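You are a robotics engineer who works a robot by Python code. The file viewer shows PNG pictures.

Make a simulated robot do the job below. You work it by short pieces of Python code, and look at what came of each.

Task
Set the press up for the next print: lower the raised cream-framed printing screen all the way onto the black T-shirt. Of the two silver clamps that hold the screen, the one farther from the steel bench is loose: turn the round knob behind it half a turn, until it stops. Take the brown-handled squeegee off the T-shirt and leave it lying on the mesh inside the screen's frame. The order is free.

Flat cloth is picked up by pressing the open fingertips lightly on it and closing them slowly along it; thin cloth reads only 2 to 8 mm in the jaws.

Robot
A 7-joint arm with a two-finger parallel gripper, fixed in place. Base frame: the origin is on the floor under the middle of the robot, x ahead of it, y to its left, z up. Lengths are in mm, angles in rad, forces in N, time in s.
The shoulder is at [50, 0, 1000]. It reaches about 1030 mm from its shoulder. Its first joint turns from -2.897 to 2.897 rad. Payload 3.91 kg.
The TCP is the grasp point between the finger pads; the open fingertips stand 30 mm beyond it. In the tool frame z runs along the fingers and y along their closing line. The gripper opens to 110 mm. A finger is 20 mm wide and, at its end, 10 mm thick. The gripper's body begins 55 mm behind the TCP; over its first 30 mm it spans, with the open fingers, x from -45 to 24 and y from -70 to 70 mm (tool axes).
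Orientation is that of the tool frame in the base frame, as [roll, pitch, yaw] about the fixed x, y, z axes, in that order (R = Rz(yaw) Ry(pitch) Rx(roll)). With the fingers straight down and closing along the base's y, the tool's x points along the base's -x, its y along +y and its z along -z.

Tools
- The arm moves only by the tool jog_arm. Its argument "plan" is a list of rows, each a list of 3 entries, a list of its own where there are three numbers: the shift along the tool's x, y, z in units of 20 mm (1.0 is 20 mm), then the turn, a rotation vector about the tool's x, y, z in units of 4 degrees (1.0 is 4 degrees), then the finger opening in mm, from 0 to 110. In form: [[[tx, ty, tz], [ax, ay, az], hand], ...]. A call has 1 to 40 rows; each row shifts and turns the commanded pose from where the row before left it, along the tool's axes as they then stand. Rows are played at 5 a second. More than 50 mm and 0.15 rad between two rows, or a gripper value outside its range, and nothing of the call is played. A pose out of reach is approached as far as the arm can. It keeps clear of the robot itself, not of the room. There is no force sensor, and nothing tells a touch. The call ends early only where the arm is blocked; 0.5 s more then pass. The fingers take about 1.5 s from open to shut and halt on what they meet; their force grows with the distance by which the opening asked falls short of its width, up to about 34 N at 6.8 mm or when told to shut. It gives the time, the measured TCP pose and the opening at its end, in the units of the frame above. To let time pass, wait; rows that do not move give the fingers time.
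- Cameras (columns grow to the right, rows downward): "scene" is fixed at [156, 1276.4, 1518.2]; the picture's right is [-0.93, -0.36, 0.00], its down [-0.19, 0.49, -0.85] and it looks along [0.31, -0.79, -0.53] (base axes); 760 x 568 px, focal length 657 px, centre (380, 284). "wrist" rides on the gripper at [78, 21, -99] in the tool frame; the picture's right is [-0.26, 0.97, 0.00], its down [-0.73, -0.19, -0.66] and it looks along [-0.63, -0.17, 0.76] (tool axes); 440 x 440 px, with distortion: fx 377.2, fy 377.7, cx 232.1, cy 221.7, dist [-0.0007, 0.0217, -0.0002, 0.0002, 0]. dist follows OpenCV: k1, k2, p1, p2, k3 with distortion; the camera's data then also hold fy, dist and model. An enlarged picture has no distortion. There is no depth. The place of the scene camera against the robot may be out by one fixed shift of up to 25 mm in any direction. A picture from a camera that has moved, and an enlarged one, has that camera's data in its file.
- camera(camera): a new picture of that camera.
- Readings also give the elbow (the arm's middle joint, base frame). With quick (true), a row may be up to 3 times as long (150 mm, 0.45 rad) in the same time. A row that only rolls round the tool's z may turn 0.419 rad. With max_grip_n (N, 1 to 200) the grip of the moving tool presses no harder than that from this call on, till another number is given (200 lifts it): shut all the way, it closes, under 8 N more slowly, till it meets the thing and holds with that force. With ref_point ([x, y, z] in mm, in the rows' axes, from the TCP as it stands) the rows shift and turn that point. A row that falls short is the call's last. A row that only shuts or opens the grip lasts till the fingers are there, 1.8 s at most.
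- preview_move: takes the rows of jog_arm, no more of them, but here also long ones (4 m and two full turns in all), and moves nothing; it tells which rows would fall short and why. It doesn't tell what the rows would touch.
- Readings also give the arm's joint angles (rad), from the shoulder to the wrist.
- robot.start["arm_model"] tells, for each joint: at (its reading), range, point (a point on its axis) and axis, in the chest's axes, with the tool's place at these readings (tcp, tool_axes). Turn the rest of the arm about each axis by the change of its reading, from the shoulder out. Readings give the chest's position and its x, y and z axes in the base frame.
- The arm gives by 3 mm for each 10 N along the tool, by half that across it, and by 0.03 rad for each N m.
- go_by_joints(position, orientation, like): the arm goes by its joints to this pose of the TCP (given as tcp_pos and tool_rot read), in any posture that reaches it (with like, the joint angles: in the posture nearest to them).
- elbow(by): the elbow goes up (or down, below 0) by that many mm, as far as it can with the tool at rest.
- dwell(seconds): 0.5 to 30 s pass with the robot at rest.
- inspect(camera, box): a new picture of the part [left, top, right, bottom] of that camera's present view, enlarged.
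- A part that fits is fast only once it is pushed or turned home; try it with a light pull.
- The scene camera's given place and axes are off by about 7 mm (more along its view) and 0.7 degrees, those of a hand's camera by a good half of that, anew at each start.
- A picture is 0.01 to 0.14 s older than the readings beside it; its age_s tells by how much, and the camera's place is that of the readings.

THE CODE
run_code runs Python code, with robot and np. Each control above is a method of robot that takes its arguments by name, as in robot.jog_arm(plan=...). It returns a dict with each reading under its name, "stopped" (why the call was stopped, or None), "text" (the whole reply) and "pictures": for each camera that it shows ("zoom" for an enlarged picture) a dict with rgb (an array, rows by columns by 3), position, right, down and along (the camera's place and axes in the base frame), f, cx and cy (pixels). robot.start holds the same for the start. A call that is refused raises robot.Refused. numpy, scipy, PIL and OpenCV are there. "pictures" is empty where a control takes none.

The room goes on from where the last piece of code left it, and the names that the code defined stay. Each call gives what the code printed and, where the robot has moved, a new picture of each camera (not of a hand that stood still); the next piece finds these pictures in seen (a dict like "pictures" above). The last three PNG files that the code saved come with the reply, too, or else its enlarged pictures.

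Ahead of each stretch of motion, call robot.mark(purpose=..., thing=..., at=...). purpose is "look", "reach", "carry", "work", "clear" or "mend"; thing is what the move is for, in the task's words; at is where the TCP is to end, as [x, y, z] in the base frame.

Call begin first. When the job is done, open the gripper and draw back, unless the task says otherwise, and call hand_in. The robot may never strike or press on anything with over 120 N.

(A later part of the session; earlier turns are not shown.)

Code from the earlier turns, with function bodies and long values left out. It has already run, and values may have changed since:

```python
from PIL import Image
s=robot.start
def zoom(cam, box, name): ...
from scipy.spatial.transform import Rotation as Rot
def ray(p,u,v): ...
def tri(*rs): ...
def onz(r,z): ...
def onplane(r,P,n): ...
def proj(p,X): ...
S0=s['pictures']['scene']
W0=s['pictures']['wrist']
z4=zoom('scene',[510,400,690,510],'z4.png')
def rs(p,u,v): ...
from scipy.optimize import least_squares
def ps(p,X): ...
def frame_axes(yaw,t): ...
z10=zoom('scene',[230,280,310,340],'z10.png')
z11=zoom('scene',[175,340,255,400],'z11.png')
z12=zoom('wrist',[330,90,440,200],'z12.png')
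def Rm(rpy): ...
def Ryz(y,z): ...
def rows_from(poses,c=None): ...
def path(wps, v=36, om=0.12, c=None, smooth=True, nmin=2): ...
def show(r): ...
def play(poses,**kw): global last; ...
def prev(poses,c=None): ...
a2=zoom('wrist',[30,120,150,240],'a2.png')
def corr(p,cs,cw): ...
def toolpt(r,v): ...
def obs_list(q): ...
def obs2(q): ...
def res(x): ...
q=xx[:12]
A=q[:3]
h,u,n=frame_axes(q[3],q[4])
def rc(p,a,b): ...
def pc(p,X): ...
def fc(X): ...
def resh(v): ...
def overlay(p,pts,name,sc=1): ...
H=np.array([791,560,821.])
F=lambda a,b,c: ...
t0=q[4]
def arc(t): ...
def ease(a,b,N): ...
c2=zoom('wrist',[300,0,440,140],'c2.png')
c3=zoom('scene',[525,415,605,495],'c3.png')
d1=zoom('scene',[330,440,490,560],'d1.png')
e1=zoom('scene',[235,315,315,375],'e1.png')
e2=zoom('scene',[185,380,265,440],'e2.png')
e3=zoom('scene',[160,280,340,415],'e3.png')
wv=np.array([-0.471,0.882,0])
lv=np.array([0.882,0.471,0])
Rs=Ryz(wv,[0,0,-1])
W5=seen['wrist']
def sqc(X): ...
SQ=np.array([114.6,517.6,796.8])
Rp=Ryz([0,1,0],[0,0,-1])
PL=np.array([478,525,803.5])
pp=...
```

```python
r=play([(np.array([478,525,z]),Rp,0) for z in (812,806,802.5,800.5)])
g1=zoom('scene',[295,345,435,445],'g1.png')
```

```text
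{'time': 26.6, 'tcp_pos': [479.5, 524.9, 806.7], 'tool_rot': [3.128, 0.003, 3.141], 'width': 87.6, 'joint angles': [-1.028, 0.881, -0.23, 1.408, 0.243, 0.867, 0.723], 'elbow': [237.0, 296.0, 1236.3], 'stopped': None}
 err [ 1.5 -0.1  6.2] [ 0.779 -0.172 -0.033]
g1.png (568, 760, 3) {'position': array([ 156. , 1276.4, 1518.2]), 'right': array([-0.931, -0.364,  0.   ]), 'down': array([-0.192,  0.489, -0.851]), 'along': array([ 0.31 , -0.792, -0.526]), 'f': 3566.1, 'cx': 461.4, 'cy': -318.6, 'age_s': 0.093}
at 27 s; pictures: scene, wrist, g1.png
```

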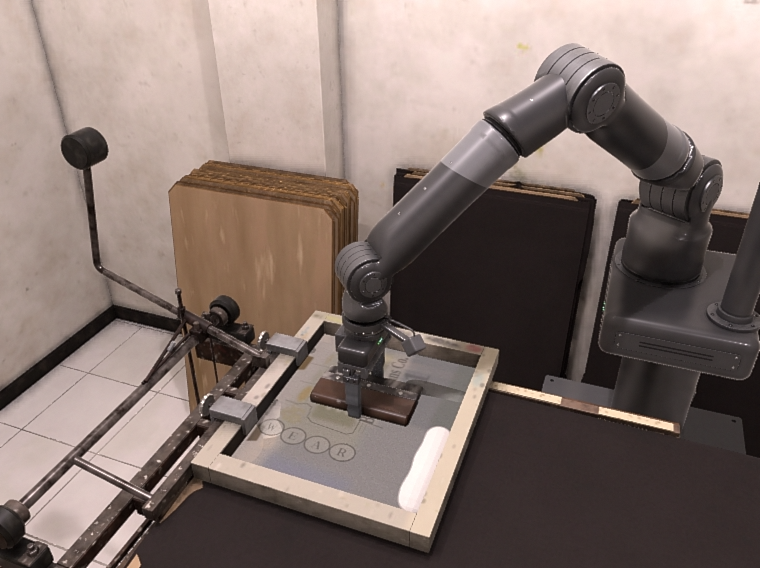

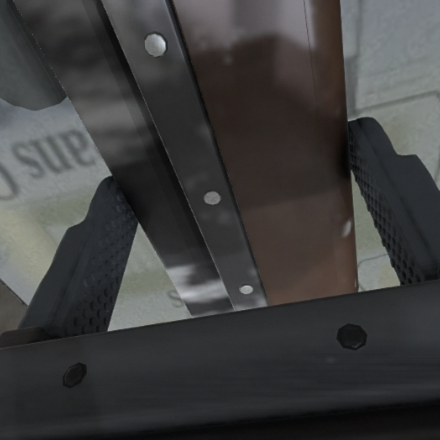

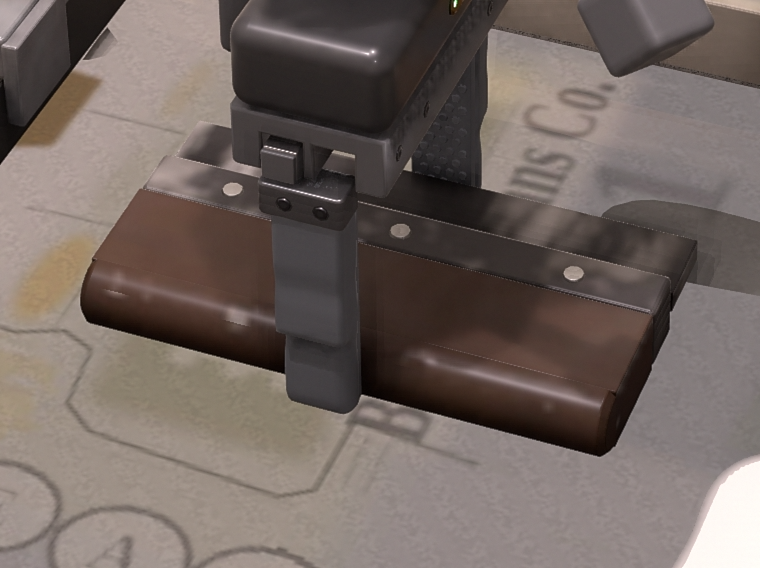

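```python
tl=np.radians(0.15)
Ql=Rot.from_rotvec(h*(tl-t0)).as_matrix();Al=H+Ql@(A-H);ul=Ql@u;nl=Ql@n
print(Al,ul,nl)
Fl=lambda a,b,c:Al+a*h+b*ul+c*nl
def fl(X): return np.array([(X-Al)@h,(X-Al)@ul,(X-Al)@nl])
print('corner',pc(e3,Al),(658,128),pc(d1,Fl(q[5],q[6],0)),(472,461))
# same points seen raised and lowered give stereo in frame coordinates
def up(r):
    o,d=r;return H+Ql@(o-H),Ql@d
for nm,rr in [('c1 top rear +y',(rc(e1,301,268),up(rc(z10,227,274)))),('c1 top front +y',(rc(e1,571,333),up(rc(z10,442,180)))),('c1 jaw bottom +y',(rc(e1,609,484),up(rc(z10,556,329)),up(rc(z12,377,68)))),('c2 top rear +y',(rc(e2,231,279),up(rc(z11,170,303)),up(rc(a2,165,236)))),('block top front +y',(rc(e1,289,408),up(rc(z10,173,349)))),('block top rear +y',(rc(e1,155,373),up(rc(z10,69,393))))]:
    X,e=tri(*rr);print(nm,X,fl(X),e)
for nm,p,uv in [('c1',e1,(301,268)),('c1',e1,(387,169)),('c1',e1,(571,333)),('c1',e1,(654,231)),('c2',e2,(231,279)),('c2',e2,(343,148)),('c2',e2,(531,361)),('c2',e2,(640,229))]:
    X=onplane(rc(p,*uv),Fl(0,0,16.5),nl);print(nm,X,fl(X))
```

```text
[648.395 358.353 799.189] [-1.     0.003  0.003] [ 0.003 -0.     1.   ]
corner [657.544 127.185] (658, 128) [474.481 459.254] (472, 461)
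c1 top rear +y [672.937 500.172 815.53 ] [141.885 -24.117  16.404] [0.2, 0.2]
c1 top front +y [618.68  499.239 814.73 ] [140.806  30.135  15.463] [0.2, 0.2]
c1 jaw bottom +y [614.025 501.069 782.982] [142.623  34.712 -16.298] [1.1, 1.0, 0.7]
c2 top rear +y [672.885 675.769 816.017] [317.482 -23.591  16.89 ] [0.3, 0.4, 0.3]
block top front +y [652.598 540.65  818.93 ] [182.307  -3.661  19.75 ] [0.1, 0.1]
block top rear +y [679.391 540.639 819.306] [182.369 -30.452  20.197] [0.1, 0.1]
c1 [672.925 500.467 815.626] [142.18  -24.104  16.5  ]
c1 [672.843 468.169 815.626] [109.881 -24.109  16.5  ]
c1 [618.058 500.584 815.769] [142.149  30.763  16.5  ]
c1 [617.682 468.151 815.77 ] [109.715  31.052  16.5  ]
c2 [673.256 675.761 815.626] [317.474 -23.962  16.5  ]
c2 [673.445 642.836 815.625] [284.55  -24.241  16.5  ]
c2 [618.593 675.227 815.769] [316.793  30.699  16.5  ]
c2 [617.939 642.805 815.771] [284.369  31.266  16.5  ]
at 27 s; pictures: none, as the robot has not moved
```

```python
Y=np.array([0,1.,0]);X_=np.array([1.,0,0]);Z=np.array([0,0,1.])
print(onplane(rc(e1,283,244),[0,484.3,0],Y),onplane(rc(e2,224,237),[0,659.3,0],Y))
def circ(c,r,N=40): return [np.array(c)+r*(np.cos(a)*Y+np.sin(a)*Z) for a in np.linspace(0,2*np.pi,N,endpoint=False)]
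for p,yc,pts in [(e1,484.3,[(295,150),(316,166),(327,183),(328,215),(297,318),(276,334),(256,338),(241,305),(238,262),(247,226),(262,193),(277,171)]),(e2,659.3,[(238,126),(265,140),(279,165),(283,190),(215,335),(193,342),(168,310),(165,265),(173,222),(188,188),(209,158)])]:
    def rr(v):
        return [np.linalg.norm(onplane(rc(p,*uv),[v[0],0,0],X_)-[v[0],yc,v[1]])-v[2] for uv in pts]
    f=least_squares(rr,[685,810,20]);print(f.x,f.fun)
    if yc<500: kv=f.x
overlay(e1,circ([kv[0],484.3,kv[1]],kv[2])+circ([kv[0]+4,484.3,kv[1]],kv[2]),'o1.png')
for nm,uv,z in [('blk',(325,368),819),('blk',(200,340),819),('bolt',(95,63),803),('plate',(178,97),789),('plate',(97,187),789)]:
    print(nm,onz(rc(e1,*uv),z))
print('rod',[onplane(rc(e3,*uv),[0,532,0],Y) for uv in ((420,312),(300,255),(210,207),(0,92))])
print('beam',[onz(rc(e1,*uv),770) for uv in ((150,270),(0,445),(45,565),(160,440))])
```

```text
[686.793 484.3   805.958] [687.012 659.3   805.969]
[686.642 805.32   17.081] [ 1.558 -0.566  0.035 -0.717  0.564 -0.081  0.432 -0.679  0.171 -0.169
 -0.407 -0.142]
[686.926 806.337  17.017] [ 1.572 -0.386 -0.514 -0.241  0.291  0.545 -0.383 -0.444 -0.026 -0.15
 -0.264]
blk [652.122 528.447 819.   ]
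blk [676.91  529.162 819.   ]
bolt [751.966 442.528 803.   ]
plate [742.433 430.231 789.   ]
plate [742.    461.632 789.   ]
rod [array([668.863, 532.   , 816.399]), array([722.126, 532.   , 830.732]), array([762.162, 532.   , 844.367]), array([856.629, 532.   , 878.208])]
beam [array([733.733, 459.922, 770.   ]), array([732.506, 516.679, 770.   ]), array([706.505, 543.762, 770.   ]), array([705.276, 504.922, 770.   ])]
at 27 s; pictures: o1.png
```

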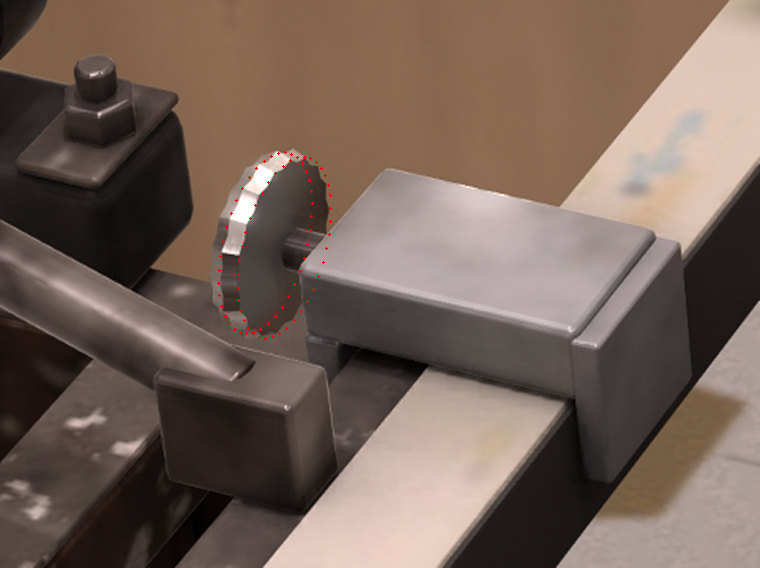

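```python
K=np.array([689.3,484.3,805.8]);PHI=np.radians(6)
def kpose(th,back=22,dx=0.0):
    R0_=Ryz([0,1,0],[np.sin(PHI),0,-np.cos(PHI)])
    R=Rot.from_rotvec(X_*np.radians(th)).as_matrix()@R0_
    return K+dx*X_-back*R[:,2],R
def wcam(P,R):
    R0_=Rm(s['tool_rot']);p=dict(W0)
    for k in ('right','down','along'): p[k]=R@R0_.T@W0[k]
    p['position']=P+R@R0_.T@(W0['position']-np.array(s['tcp_pos']));return p
for th,b in ((60,22),(60,70),(30,90),(0,22),(-8,22)):
    P,R=kpose(th,b);print(th,b,P,R[:,2],pc(wcam(P,R),K),np.linalg.norm(P-205*R[:,2]-[50,0,1000]))
Pv,Rv=kpose(35,100,-25)
print(Pv,pc(wcam(Pv,Rv),K))
seq=[(np.array([478,525,875.]),Rp,104),(Pv,Rv,60),(*kpose(60,70),48),(*kpose(60),48)]+[(*kpose(t),48) for t in (40,20,0,-8)]
_=robot.preview_move(plan=rows_from(seq));print(_['text'])
print('boards',tri(rc(S0,169,190),rc(W0,112,248)),tri(rc(S0,338,213),rc(W0,108,250)))
```

```text
60 22 [687.    465.352 816.74 ] [ 0.105  0.861 -0.497] [234.737 183.088] 684.7929207833948
60 70 [681.983 424.01  840.608] [ 0.105  0.861 -0.497] [234.212 124.612] 661.2928464758819
30 90 [679.892 439.547 883.315] [ 0.105  0.497 -0.861] [234.052 106.704] 698.4218716530919
0 22 [687.    484.3   827.679] [ 0.105  0.    -0.995] [234.737 183.088] 783.8821568412063
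-8 22 [687.    487.345 827.467] [ 0.105 -0.138 -0.985] [234.737 183.088] 803.5902145505
[653.847 427.257 887.266] [244.853 137.082]
every row is in reach
boards (array([1038.064,  -19.199,  781.242]), [180.0, 180.0]) (array([799.438, -50.556, 805.028]), [19.2, 19.2])
at 27 s; pictures: scene, wrist
```

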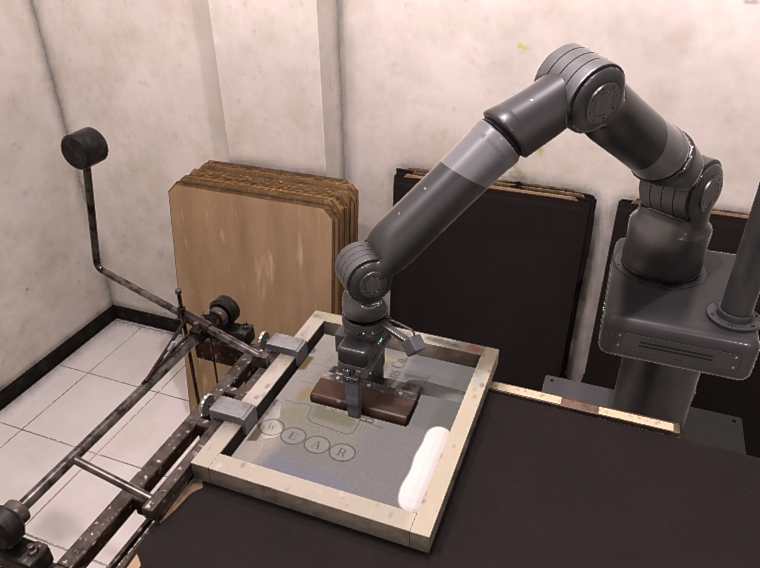

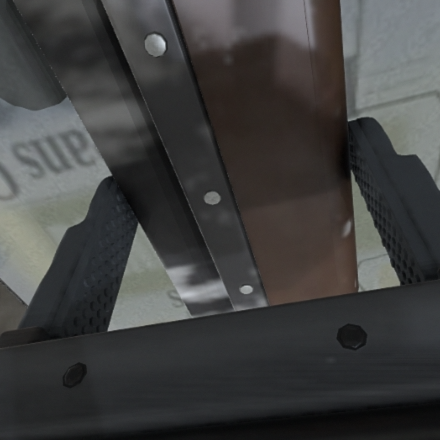

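```python
robot.mark(purpose='clear',thing='brown-handled squeegee',at=[484,523,870])
r=play([(np.array([478.5,525,805.5]),Rp,0),(np.array([478.5,525,805.5]),Rp,108),(np.array([478.5,525,810]),Rp,108)])
robot.mark(purpose='reach',thing='round knob of the loose clamp',at=[float(a) for a in kpose(60)[0]])
Pv,Rv=kpose(38,92,-14)
r=play(path([(np.array([484,523,872.]),Rp,108),(np.array([580,475,895.]),kpose(18)[1],75),(Pv,Rv,50)]))
W7=seen['wrist'] if False else r['pictures'].get('wrist')
```

```text
{'time': 27.9, 'tcp_pos': [480.0, 525.0, 811.1], 'tool_rot': [3.14, -0.003, -3.141], 'width': 108.5, 'joint angles': [-1.03, 0.88, -0.236, 1.398, 0.237, 0.892, 0.728], 'elbow': [233.6, 293.3, 1238.8], 'stopped': None}
 err [1.5 0.  1.1] [0.091 0.172 0.034]
{'time': 30.7, 'tcp_pos': [666.9, 428.1, 878.7], 'tool_rot': [2.473, 0.083, 3.076], 'width': 54.8, 'joint angles': [-0.328, 0.822, 0.223, 1.443, 0.709, 0.59, -0.054], 'elbow': [363.9, 115.4, 1258.6], 'stopped': None}
 err [1.217 0.131 0.8  ] [ 0.152 -0.041 -0.043]
at 31 s; pictures: scene, wrist
```

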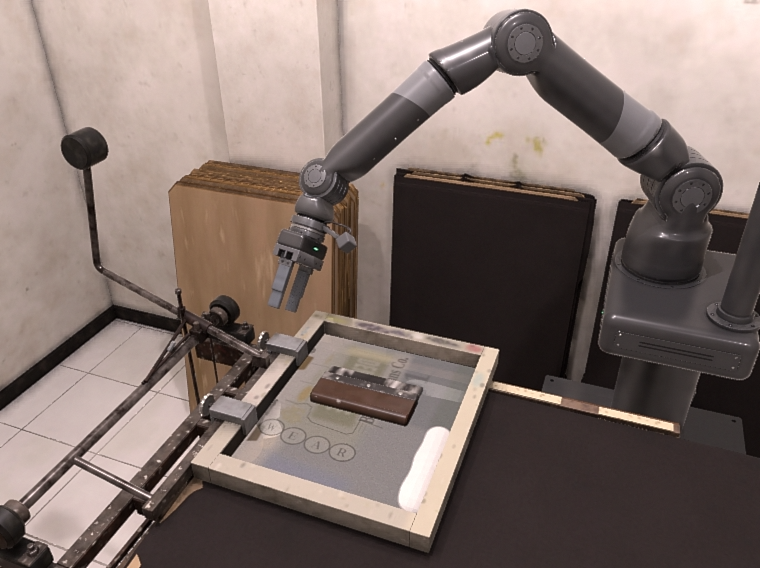

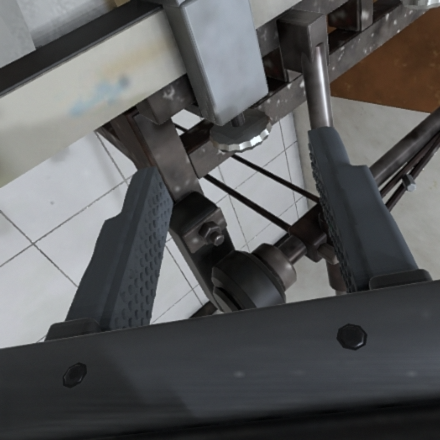

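```python
W7=seen['wrist'];S7=seen['scene'];r7=last
k1=zoom('wrist',[195,85,285,175],'k1.png')
k2=zoom('wrist',[90,0,340,250],'k2.png')
k3=zoom('scene',[230,270,330,370],'k3.png')
overlay(k1,circ([686.8,484.3,805.8],17,18)+circ([691.8,484.3,805.8],17,18)+[np.array([672.9,500.4,815.6]),np.array([672.9,468.2,815.6])],'o1.png',2)
Image.fromarray(k2['rgb']).resize((880,880),Image.LANCZOS).save('k2.png')
Image.fromarray(k3['rgb']).save('k3.png')
```

```text
k1.png (440, 440, 3) {'position': array([576.3, 390.1, 961.6]), 'right': array([0.257, 0.743, 0.619]), 'down': array([ 0.655, -0.604,  0.453]), 'along': array([ 0.71 ,  0.289, -0.642]), 'f': 1845.3, 'cx': 181.3, 'cy': 667.7, 'age_s': 0.113}
k2.png (440, 440, 3) {'position': array([576.3, 390.1, 961.6]), 'right': array([0.257, 0.743, 0.619]), 'down': array([ 0.655, -0.604,  0.453]), 'along': array([ 0.71 ,  0.289, -0.642]), 'f': 663.8, 'cx': 250.0, 'cy': 389.4, 'age_s': 0.113}
k3.png (568, 760, 3) {'position': array([ 156. , 1276.4, 1518.2]), 'right': array([-0.931, -0.364,  0.   ]), 'down': array([-0.192,  0.489, -0.851]), 'along': array([ 0.31 , -0.792, -0.526]), 'f': 3731.3, 'cx': 948.0, 'cy': 79.5, 'age_s': 0.096}
at 31 s; pictures: o1.png, k2.png, k3.png
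```

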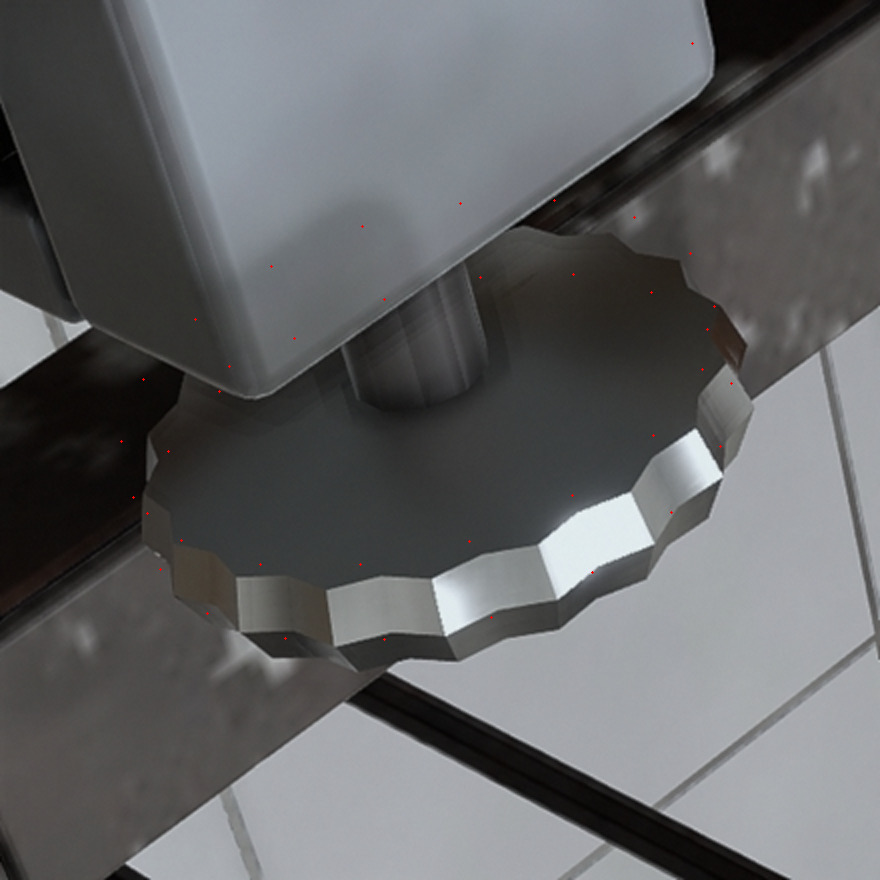

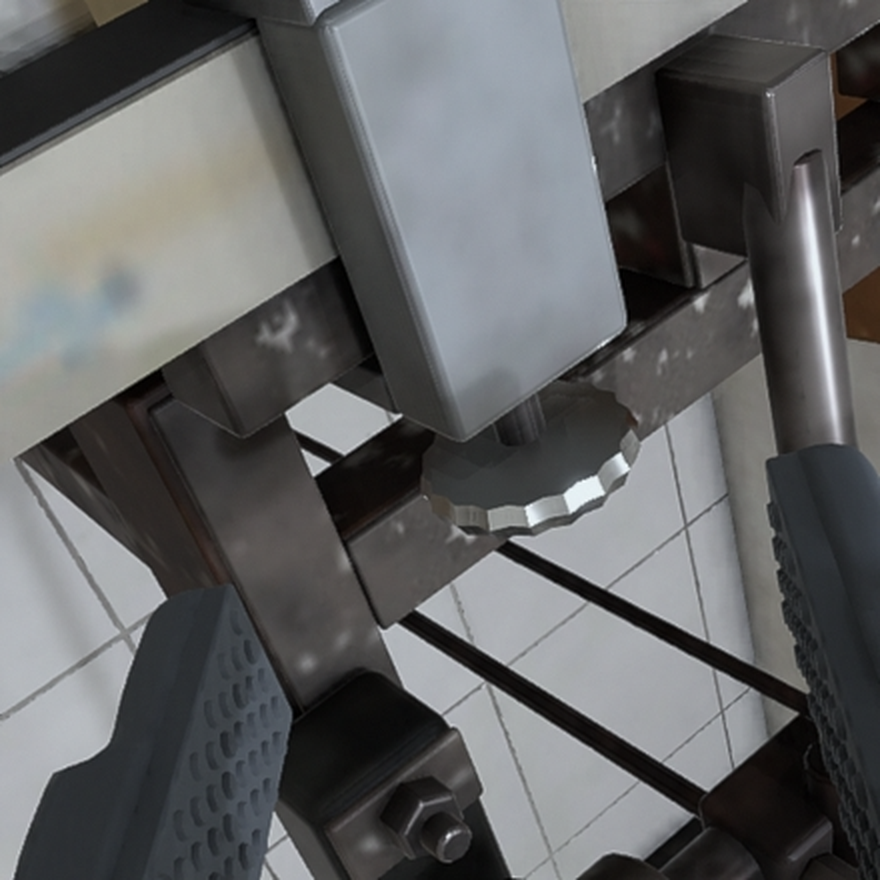

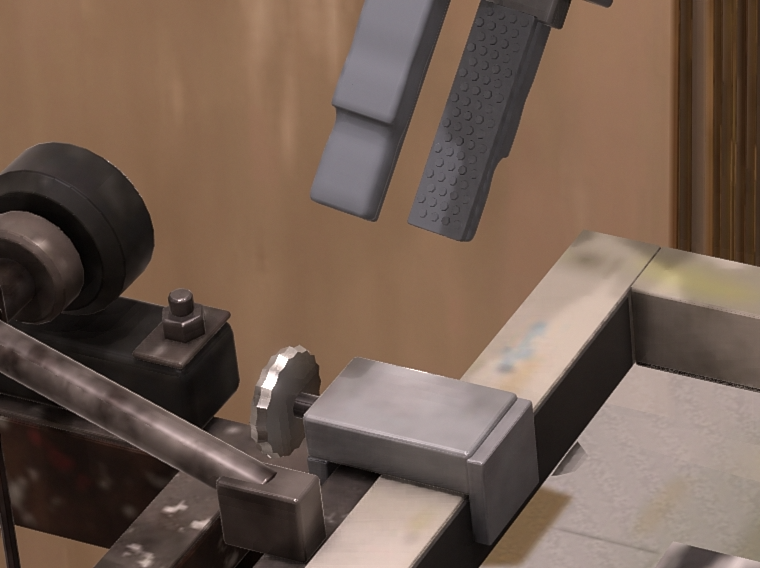

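```python
print('finger in scene',[pc(k3,toolpt(r7,v)) for v in ([-10,-25,30],[10,-25,30],[-10,35,30],[10,35,30])],'(408,222),(467,241),(311,198),(374,220)')
h2=lambda a,b:((a+.5)/2-.5,(b+.5)/2-.5)
for nm,rr in [('clamp rear -y',(rc(e1,387,169),rc(k1,*h2(255,396)))),('clamp rear +y',(rc(e1,301,268),rc(k1,*h2(712,75)))),('bolt',(rc(e1,95,63),rc(k2,*h2(452,842)))),('blk front -y',(rc(e1,325,368),rc(k2,*h2(770,92)))),('beam end rear',(rc(e1,218,313),rc(k2,*h2(385,628))))]:
    print(nm,tri(*rr))
# disc fit on both views
ptsW=[(180,542),(237,577),(328,590),(432,578),(539,544),(631,492),(697,428),(728,365),(714,306),(682,260),(610,236),(525,226)]
ptsS=[(316,166),(327,183),(328,215),(297,318),(276,334),(256,338),(241,305),(238,262),(247,226),(262,193),(277,171)]
def rr(v):
    return [np.linalg.norm(onplane(rc(k1,*h2(*uv)),v[:3],X_)-v[:3])-v[3] for uv in ptsW]+[0.5*(np.linalg.norm(onplane(rc(e1,*uv),v[:3],X_)-v[:3])-v[3]) for uv in ptsS]
f=least_squares(rr,[687,484,806,17]);print(f.x,f.fun)
kc=f.x
print([np.degrees(np.arctan2(*(onplane(rc(k1,*h2(*uv)),kc[:3],X_)-kc[:3])[1:])).round(1) for uv in ptsW])
for z in (750,760,770):
    print(z,[onz(rc(k2,*h2(*uv)),z).round(0) for uv in ((385,628),(345,545),(750,250))],[onz(rc(e1,*uv),z).round(0) for uv in ((0,445),(45,565),(160,440))])
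print('bar end',[onz(rc(k2,*h2(*uv)),798) for uv in ((243,437),(200,345))])
```

```text
finger in scene [array([392.947, 214.34 ]), array([447.762, 233.351]), array([308.089, 195.015]), array([365.237, 214.891])] (408,222),(467,241),(311,198),(374,220)
clamp rear -y (array([673.528, 468.355, 816.323]), [1.0, 1.0])
clamp rear +y (array([673.741, 500.421, 816.116]), [0.9, 0.9])
bolt (array([749.432, 446.423, 806.582]), [0.4, 0.4])
blk front -y (array([652.496, 529.533, 820.584]), [1.2, 1.2])
beam end rear (array([721.995, 463.565, 771.007]), [6.6, 6.6])
[687.255 483.492 806.841  17.02 ] [-0.923 -0.288  0.083  0.314  0.596  0.769  0.774  0.701 -0.005  0.062
 -0.716 -0.861 -0.766 -0.008  0.086  1.495  1.081  1.051 -0.153 -0.377
 -0.929 -1.293 -1.197]
[np.float64(-95.7), np.float64(-76.5), np.float64(-56.6), np.float64(-37.5), np.float64(-18.3), np.float64(0.3), np.float64(19.2), np.float64(37.2), np.float64(57.0), np.float64(75.6), np.float64(95.3), np.float64(115.9)]
750 [array([748., 473., 750.]), array([725., 472., 750.]), array([723., 590., 750.])] [array([748., 496., 750.]), array([721., 524., 750.]), array([720., 484., 750.])]
760 [array([740., 469., 760.]), array([718., 468., 760.]), array([716., 580., 760.])] [array([740., 506., 760.]), array([714., 534., 760.]), array([713., 494., 760.])]
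770 [array([731., 465., 770.]), array([710., 465., 770.]), array([709., 571., 770.])] [array([733., 517., 770.]), array([707., 544., 770.]), array([705., 505., 770.])]
bar end [array([666.082, 446.12 , 798.   ]), array([651.727, 446.134, 798.   ])]
at 31 s; pictures: none, as the robot has not moved
```

```python
K=np.array([690.0,484.0,806.3])
rr_=robot.camera(camera='wrist');print(rr_.get('width'),rr_['text'])
robot.mark(purpose='reach',thing='round knob of the loose clamp',at=[float(a) for a in kpose(60)[0]])
r=play(path([(*kpose(58,62),46),(*kpose(60,22),46)],v=16,om=0.09))
m1=zoom('wrist',[170,120,300,250],'m1.png')
m2=zoom('scene',[230,290,330,390],'m2.png')
```

```text
None taken
{'time': 32.7, 'tcp_pos': [689.7, 464.7, 817.1], 'tool_rot': [2.094, 0.052, 3.052], 'width': 46.4, 'joint angles': [-0.059, 1.134, 0.634, 1.365, 0.976, 0.478, -0.545], 'elbow': [443.3, 47.8, 1146.4], 'stopped': None}
 err [ 2.    -0.352 -0.14 ] [-0.111  0.027  0.062]
m1.png (440, 440, 3) {'position': array([600.5, 396.1, 879.3]), 'right': array([0.255, 0.463, 0.849]), 'down': array([ 0.659, -0.726,  0.198]), 'along': array([ 0.708,  0.509, -0.49 ]), 'f': 1277.0, 'cx': 210.1, 'cy': 343.9, 'age_s': 0.089}
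m2.png (568, 760, 3) {'position': array([ 156. , 1276.4, 1518.2]), 'right': array([-0.931, -0.364,  0.   ]), 'down': array([-0.192,  0.489, -0.851]), 'along': array([ 0.31 , -0.792, -0.526]), 'f': 3731.3, 'cx': 948.0, 'cy': -34.1, 'age_s': 0.106}
at 33 s; pictures: scene, wrist, m1.png, m2.png
```

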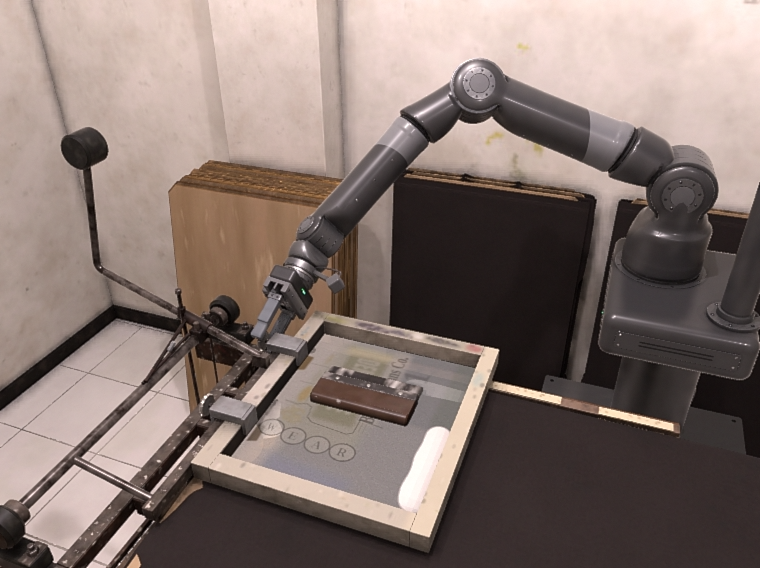

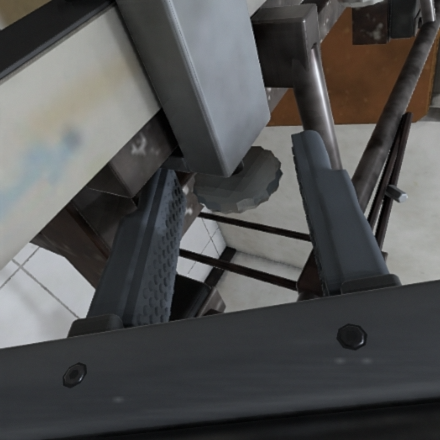

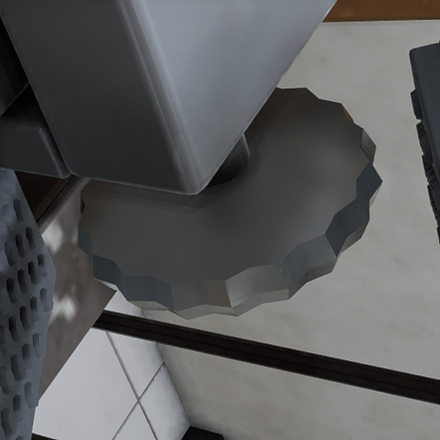

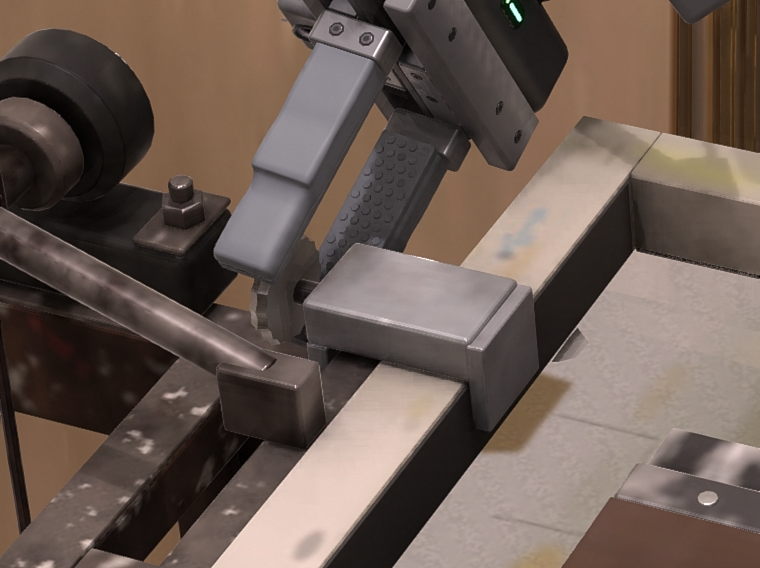

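```python
r8=last
ptsM=[(94,255),(124,275),(172,283),(225,279),(279,261),(325,235),(356,199),(372,163),(362,139),(357,124),(304,87)]
def rr(v):
    return [np.linalg.norm(onplane(rc(k1,*h2(*uv)),v[:3],X_)-v[:3])-v[3] for uv in ptsW]+[np.linalg.norm(onplane(rc(m1,*uv),v[:3],X_)-v[:3])-v[3] for uv in ptsM[:8]]+[0.3*(np.linalg.norm(onplane(rc(e1,*uv),v[:3],X_)-v[:3])-v[3]) for uv in ptsS]
f=least_squares(rr,[687,484,806,17]);print(f.x,f.fun);kc=f.x
print('in tool',Rm(r8['tool_rot']).T@(kc[:3]+[2.5,0,0]-r8['tcp_pos']))
print([float(np.degrees(np.arctan2(*(onplane(rc(m1,*uv),kc[:3],X_)-kc[:3])[1:])).round(1)) for uv in ptsM])
```

```text
[687.778 483.806 806.235  16.985] [-0.921 -0.318  0.036  0.269  0.572  0.778  0.829  0.806  0.152  0.267
 -0.475 -0.593  0.468  0.432  0.004 -0.158 -0.388 -0.272 -0.661 -0.613
 -0.154  0.341  0.388  0.975  0.595  0.453 -0.39  -0.533 -0.798 -0.888
 -0.699]
in tool [ 1.697  0.186 21.921]
[-119.2, -101.3, -81.6, -62.2, -42.3, -23.2, -3.1, 16.9, 32.4, 42.8, 81.8]
at 33 s; pictures: none, as the robot has not moved
```

```python
robot.mark(purpose='work',thing='round knob of the loose clamp',at=[float(a) for a in kpose(-4)[0]])
r=play([(*kpose(60),0)]+[(*kpose(t),0) for t in (58,54,49,44)],max_grip_n=200)
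m3=zoom('wrist',[170,120,300,250],'m3.png')
```

```text
{'time': 34.5, 'tcp_pos': [690.2, 468.2, 821.8], 'tool_rot': [2.37, 0.072, 3.06], 'width': 34.5, 'joint angles': [-0.305, 1.0, 0.305, 1.309, 0.796, 0.538, -0.164], 'elbow': [402.8, 122.8, 1196.8], 'stopped': None}
 err [ 2.5   -0.601 -0.239] [ 0.066  0.182 -0.495]
m3.png (440, 440, 3) {'position': array([600.5, 420.2, 902.2]), 'right': array([0.264, 0.673, 0.691]), 'down': array([ 0.654, -0.651,  0.385]), 'along': array([ 0.709,  0.35 , -0.612]), 'f': 1277.0, 'cx': 210.1, 'cy': 343.9, 'age_s': 0.116}
at 35 s; pictures: scene, wrist, m3.png
```

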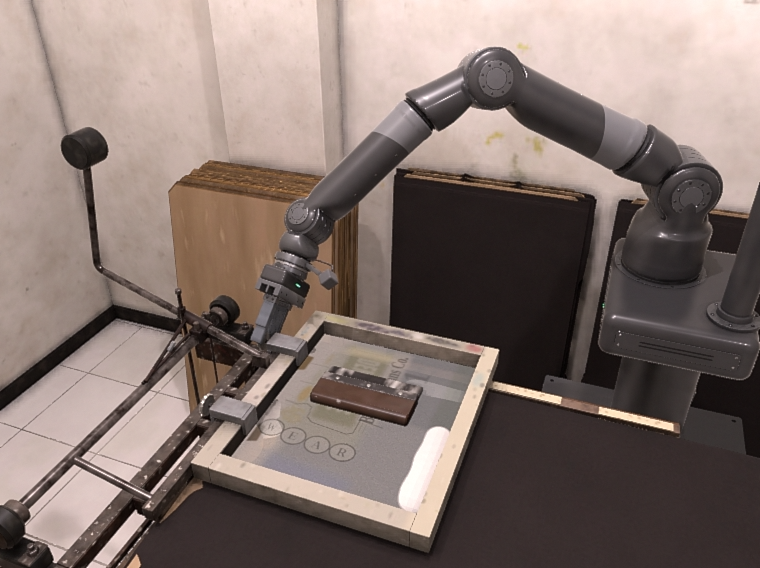

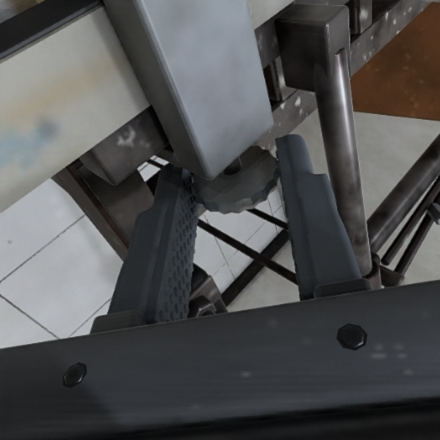

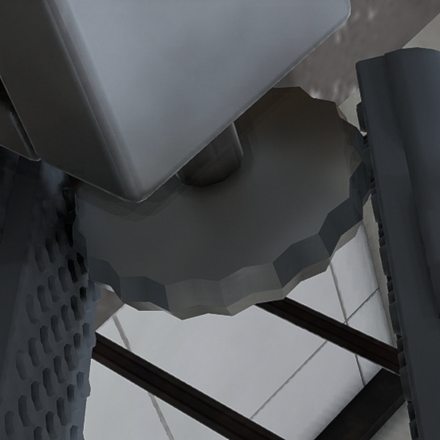

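```python
r=play([(*kpose(t),0) for t in ease(44,-4,9)])
m4=zoom('wrist',[170,120,300,250],'m4.png')
m5=zoom('scene',[230,290,330,390],'m5.png')
```

```text
{'time': 36.6, 'tcp_pos': [688.9, 486.0, 829.5], 'tool_rot': [-3.071, 0.113, 3.133], 'width': 34.5, 'joint angles': [-0.806, 1.192, -0.361, 0.735, 0.227, 1.201, 0.607], 'elbow': [341.0, 282.4, 1122.9], 'stopped': None}
 err [1.2   0.474 1.374] [-0.023 -0.489 -0.915]
m4.png (440, 440, 3) {'position': array([600. , 514.7, 916.2]), 'right': array([ 0.27 ,  0.962, -0.038]), 'down': array([ 0.65 , -0.153,  0.744]), 'along': array([ 0.71 , -0.225, -0.667]), 'f': 1277.0, 'cx': 210.1, 'cy': 343.9, 'age_s': 0.109}
m5.png (568, 760, 3) {'position': array([ 156. , 1276.4, 1518.2]), 'right': array([-0.931, -0.364,  0.   ]), 'down': array([-0.192,  0.489, -0.851]), 'along': array([ 0.31 , -0.792, -0.526]), 'f': 3731.3, 'cx': 948.0, 'cy': -34.1, 'age_s': 0.092}
at 37 s; pictures: scene, wrist, m4.png, m5.png
```

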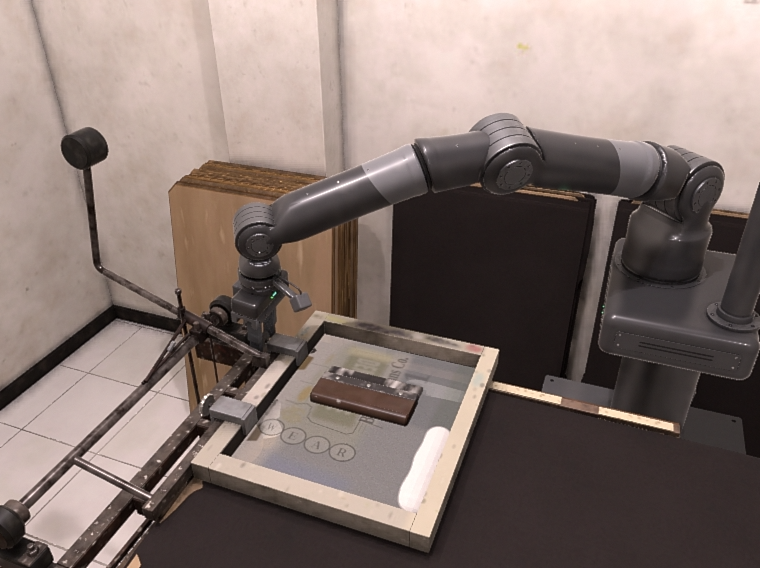

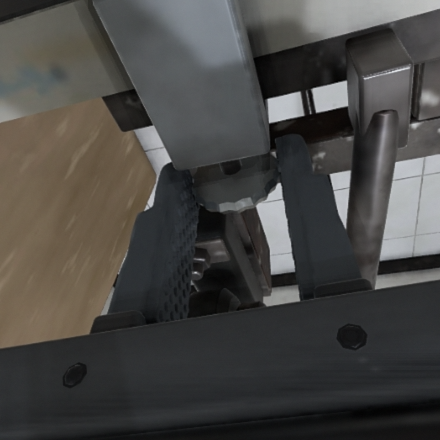

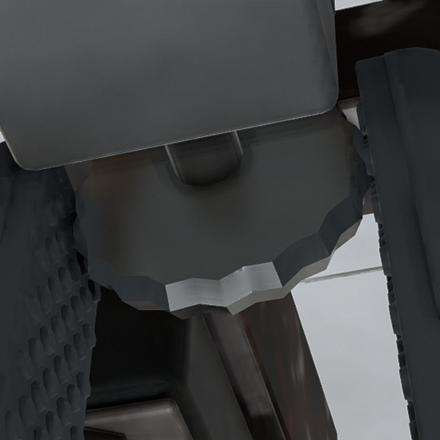

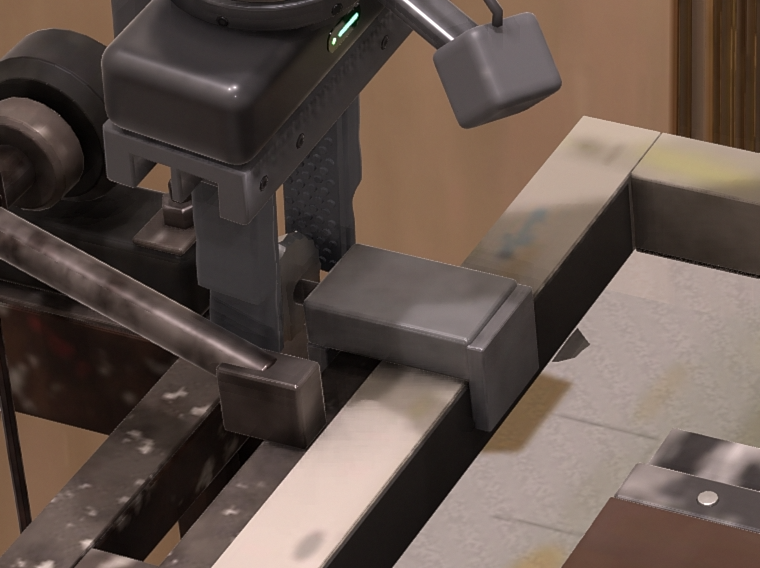

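```python
pp=[(*kpose(-4),46)]+[(*kpose(t),46) for t in ease(-4,60,11)]
r=play(pp)
m6=zoom('wrist',[170,120,300,250],'m6.png')
```

```text
{'time': 39.9, 'tcp_pos': [689.3, 463.2, 816.9], 'tool_rot': [2.092, 0.054, 3.046], 'width': 46.3, 'joint angles': [-0.056, 1.133, 0.637, 1.37, 0.99, 0.473, -0.555], 'elbow': [439.0, 45.6, 1149.4], 'stopped': None}
 err [ 1.6   -1.852 -0.34 ] [-0.008 -0.098 -0.276]
m6.png (440, 440, 3) {'position': array([600.7, 395.5, 879.7]), 'right': array([0.26 , 0.458, 0.851]), 'down': array([ 0.654, -0.731,  0.194]), 'along': array([ 0.711,  0.506, -0.489]), 'f': 1277.0, 'cx': 210.1, 'cy': 343.9, 'age_s': 0.098}
at 40 s; pictures: scene, wrist, m6.png
```

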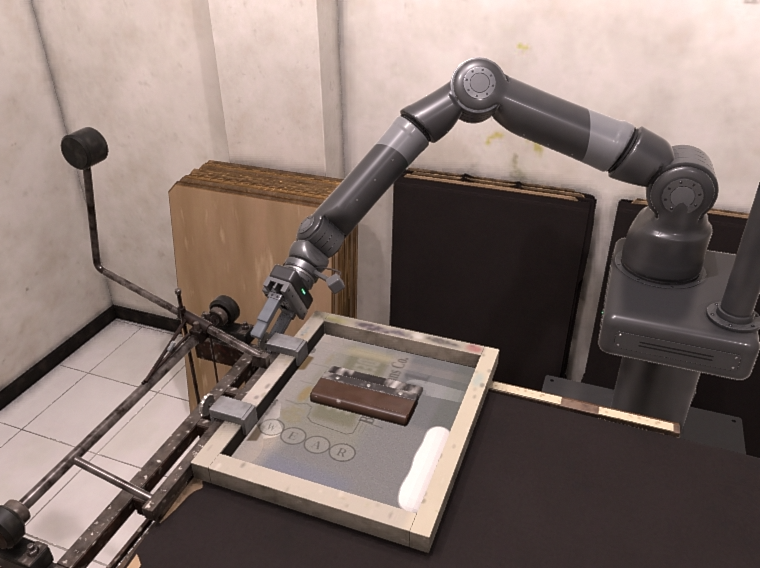

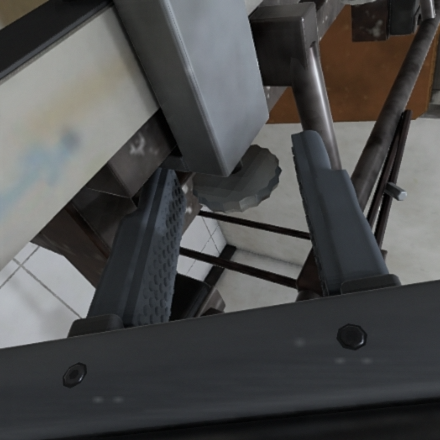

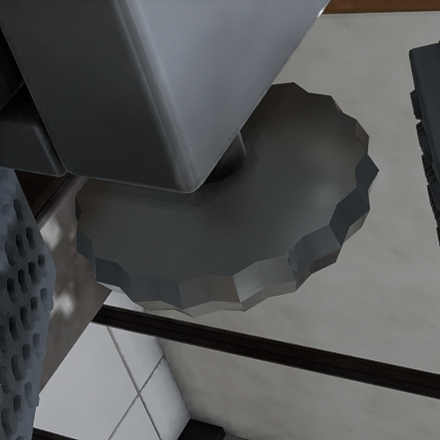

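```python
r=play([(*kpose(60),0)]+[(*kpose(t),0) for t in ease(60,-4,12)])
m7=zoom('wrist',[170,120,300,250],'m7.png')
```

```text
{'time': 43.5, 'tcp_pos': [688.6, 486.1, 828.6], 'tool_rot': [-3.071, 0.108, 3.133], 'width': 34.6, 'joint angles': [-0.805, 1.196, -0.363, 0.728, 0.23, 1.21, 0.606], 'elbow': [340.9, 283.0, 1118.9], 'stopped': None}
 err [0.9   0.574 0.474] [-0.023 -0.203 -0.915]
m7.png (440, 440, 3) {'position': array([599.5, 513.9, 917.7]), 'right': array([ 0.269,  0.963, -0.038]), 'down': array([ 0.652, -0.153,  0.742]), 'along': array([ 0.709, -0.224, -0.669]), 'f': 1277.0, 'cx': 210.1, 'cy': 343.9, 'age_s': 0.102}
at 43 s; pictures: scene, wrist, m7.png
```

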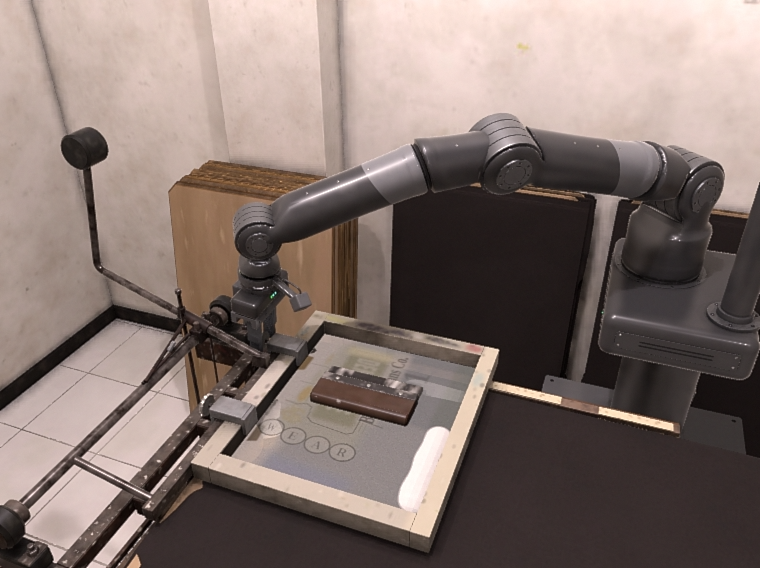

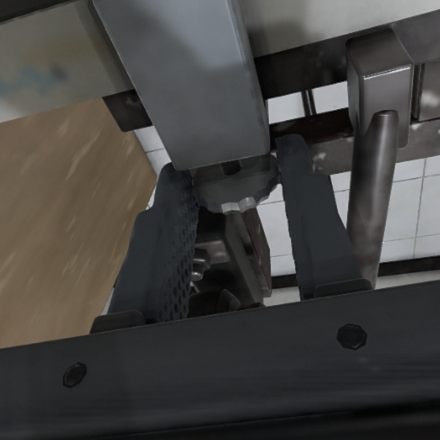

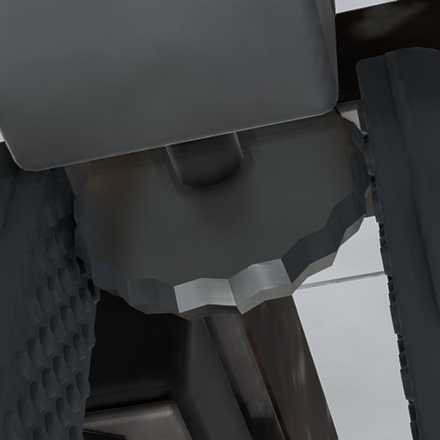

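```python
r=play([(*kpose(-4),46)]+[(*kpose(t),46) for t in ease(-4,60,11)])
m8=zoom('wrist',[170,120,300,250],'m8.png')
r=play([(*kpose(60),0)]+[(*kpose(t),0) for t in ease(60,12,10)])
m9=zoom('wrist',[170,120,300,250],'m9.png')
```

```text
{'time': 46.8, 'tcp_pos': [688.7, 464.1, 817.7], 'tool_rot': [2.093, 0.049, 3.048], 'width': 45.6, 'joint angles': [-0.068, 1.127, 0.614, 1.368, 1.011, 0.487, -0.562], 'elbow': [439.3, 49.7, 1150.1], 'stopped': None}
 err [ 1.    -0.952  0.46 ] [-0.039  0.193 -0.164]
m8.png (440, 440, 3) {'position': array([599.5, 397.2, 879.2]), 'right': array([0.26 , 0.457, 0.85 ]), 'down': array([ 0.657, -0.73 ,  0.191]), 'along': array([ 0.708,  0.509, -0.49 ]), 'f': 1277.0, 'cx': 210.1, 'cy': 343.9, 'age_s': 0.091}
{'time': 50.0, 'tcp_pos': [689.3, 479.2, 828.8], 'tool_rot': [2.926, 0.096, 3.11], 'width': 34.1, 'joint angles': [-0.724, 1.056, -0.237, 1.004, 0.4, 0.92, 0.435], 'elbow': [344.7, 250.3, 1172.6], 'stopped': None}
 err [ 1.6   -0.251  1.099] [ 0.297  0.36  -0.53 ]
m9.png (440, 440, 3) {'position': array([601.6, 481.8, 919.9]), 'right': array([0.269, 0.936, 0.227]), 'down': array([ 0.656, -0.351,  0.668]), 'along': array([ 0.705, -0.03 , -0.709]), 'f': 1277.0, 'cx': 210.1, 'cy': 343.9, 'age_s': 0.096}
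at 50 s; pictures: scene, wrist, m8.png, m9.png
```

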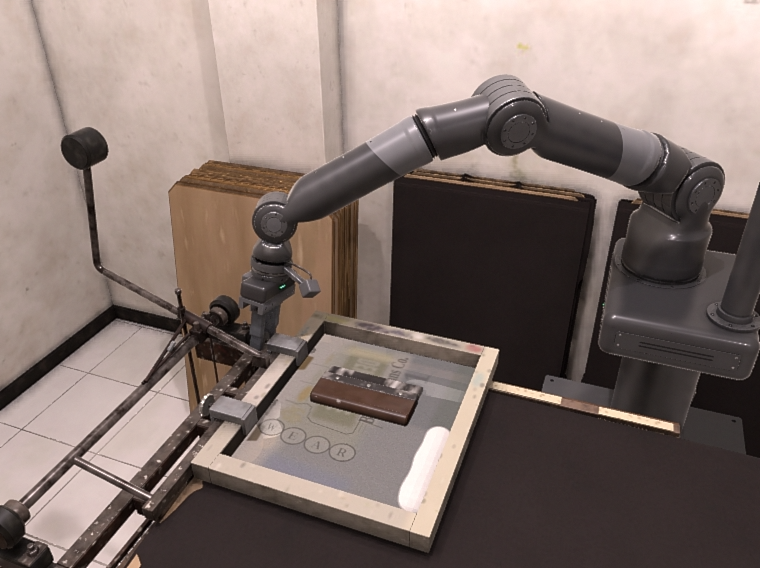

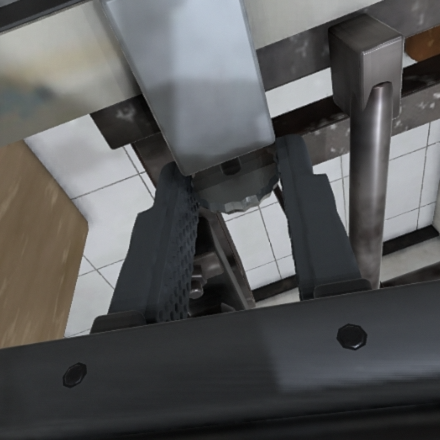

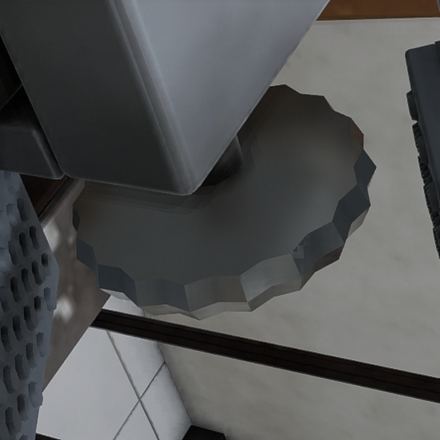

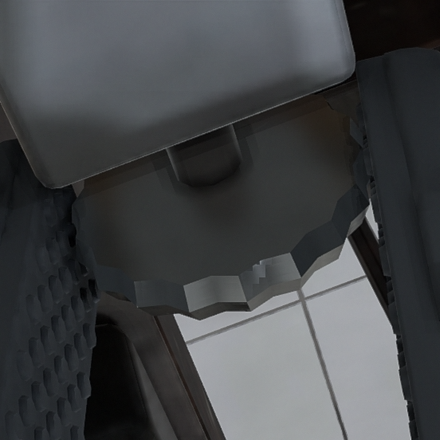

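```python
r=play([(*kpose(t),0) for t in (10,7.5,5,2.5,0)])
m10=zoom('wrist',[170,120,300,250],'m10.png')
```

```text
{'time': 51.3, 'tcp_pos': [689.4, 482.7, 829.6], 'tool_rot': [3.126, 0.104, 3.135], 'width': 35.0, 'joint angles': [-0.791, 1.147, -0.337, 0.824, 0.284, 1.114, 0.552], 'elbow': [340.2, 273.3, 1137.0], 'stopped': None}
 err [ 1.7   -1.3    1.421] [ 0.889  0.038 -0.285]
m10.png (440, 440, 3) {'position': array([600.2, 503.6, 919.6]), 'right': array([0.261, 0.964, 0.043]), 'down': array([ 0.655, -0.21 ,  0.726]), 'along': array([ 0.709, -0.161, -0.687]), 'f': 1277.0, 'cx': 210.1, 'cy': 343.9, 'age_s': 0.092}
at 51 s; pictures: scene, wrist, m10.png
```

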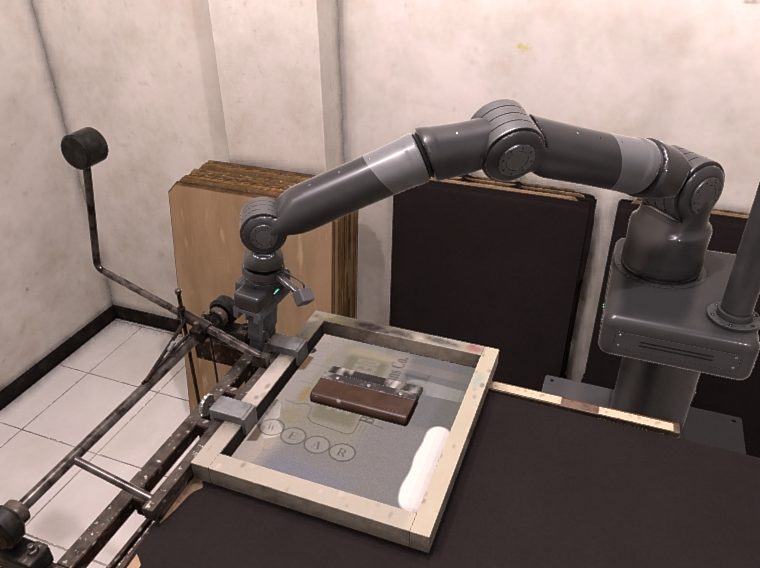

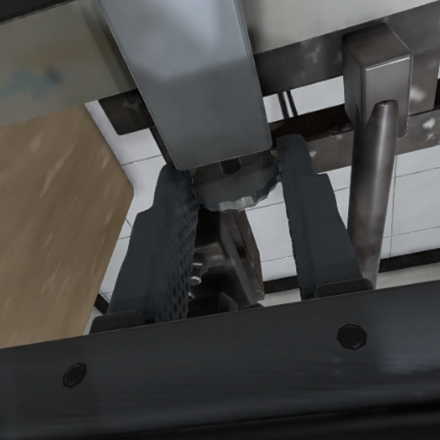

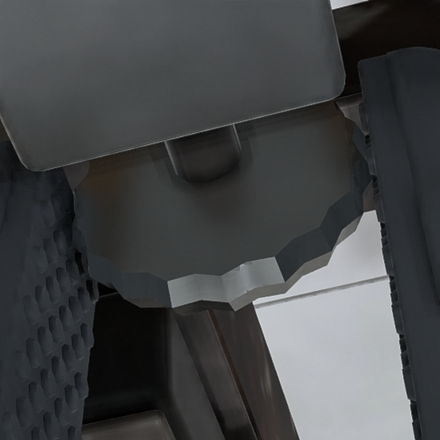

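```python
for p,pts in ((m9,[(135,280),(183,286),(238,276),(290,252)]),(m10,[(167,281),(222,275),(276,256),(321,228)])):
    print([float(np.degrees(np.arctan2(*(onplane(rc(p,*uv),kc[:3],X_)-kc[:3])[1:])).round(1)) for uv in pts])
END=np.array([610,450,985.])
robot.mark(purpose='clear',thing='round knob of the loose clamp',at=[float(a) for a in END])
r=play([(*kpose(0),47)])
r=play(path([(*kpose(1,72),47),(END,kpose(4)[1],110)],v=30))
n1=zoom('scene',[235,315,315,375],'n1.png')
n2=zoom('scene',[170,290,520,560],'n2.png')
```

```text
[-43.6, -23.7, -3.8, 16.1]
[-18.0, 2.5, 22.4, 41.2]
{'time': 52.3, 'tcp_pos': [688.8, 483.3, 827.8], 'tool_rot': [-3.136, 0.104, 3.137], 'width': 46.8, 'joint angles': [-0.796, 1.155, -0.346, 0.81, 0.274, 1.133, 0.56], 'elbow': [339.5, 275.8, 1136.2], 'stopped': None}
 err [ 1.1   -0.7   -0.379] [-0.319  0.042 -0.297]
{'time': 54.4, 'tcp_pos': [610.4, 451.9, 984.8], 'tool_rot': [3.074, 0.105, 3.13], 'width': 109.8, 'joint angles': [-0.89, 0.742, -0.368, 1.213, 0.265, 1.108, 0.532], 'elbow': [256.2, 233.3, 1285.2], 'stopped': None}
 err [ 0.4  1.9 -0.2] [-0.149 -0.029 -0.26 ]
n1.png (568, 760, 3) {'position': array([ 156. , 1276.4, 1518.2]), 'right': array([-0.931, -0.364,  0.   ]), 'down': array([-0.192,  0.489, -0.851]), 'along': array([ 0.31 , -0.792, -0.526]), 'f': 6218.8, 'cx': 1374.0, 'cy': -293.5, 'age_s': 0.115}
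n2.png (568, 760, 3) {'position': array([ 156. , 1276.4, 1518.2]), 'right': array([-0.931, -0.364,  0.   ]), 'down': array([-0.192,  0.489, -0.851]), 'along': array([ 0.31 , -0.792, -0.526]), 'f': 1381.9, 'cx': 453.6, 'cy': -12.6, 'age_s': 0.115}
at 54 s; pictures: scene, wrist, n1.png, n2.png
```

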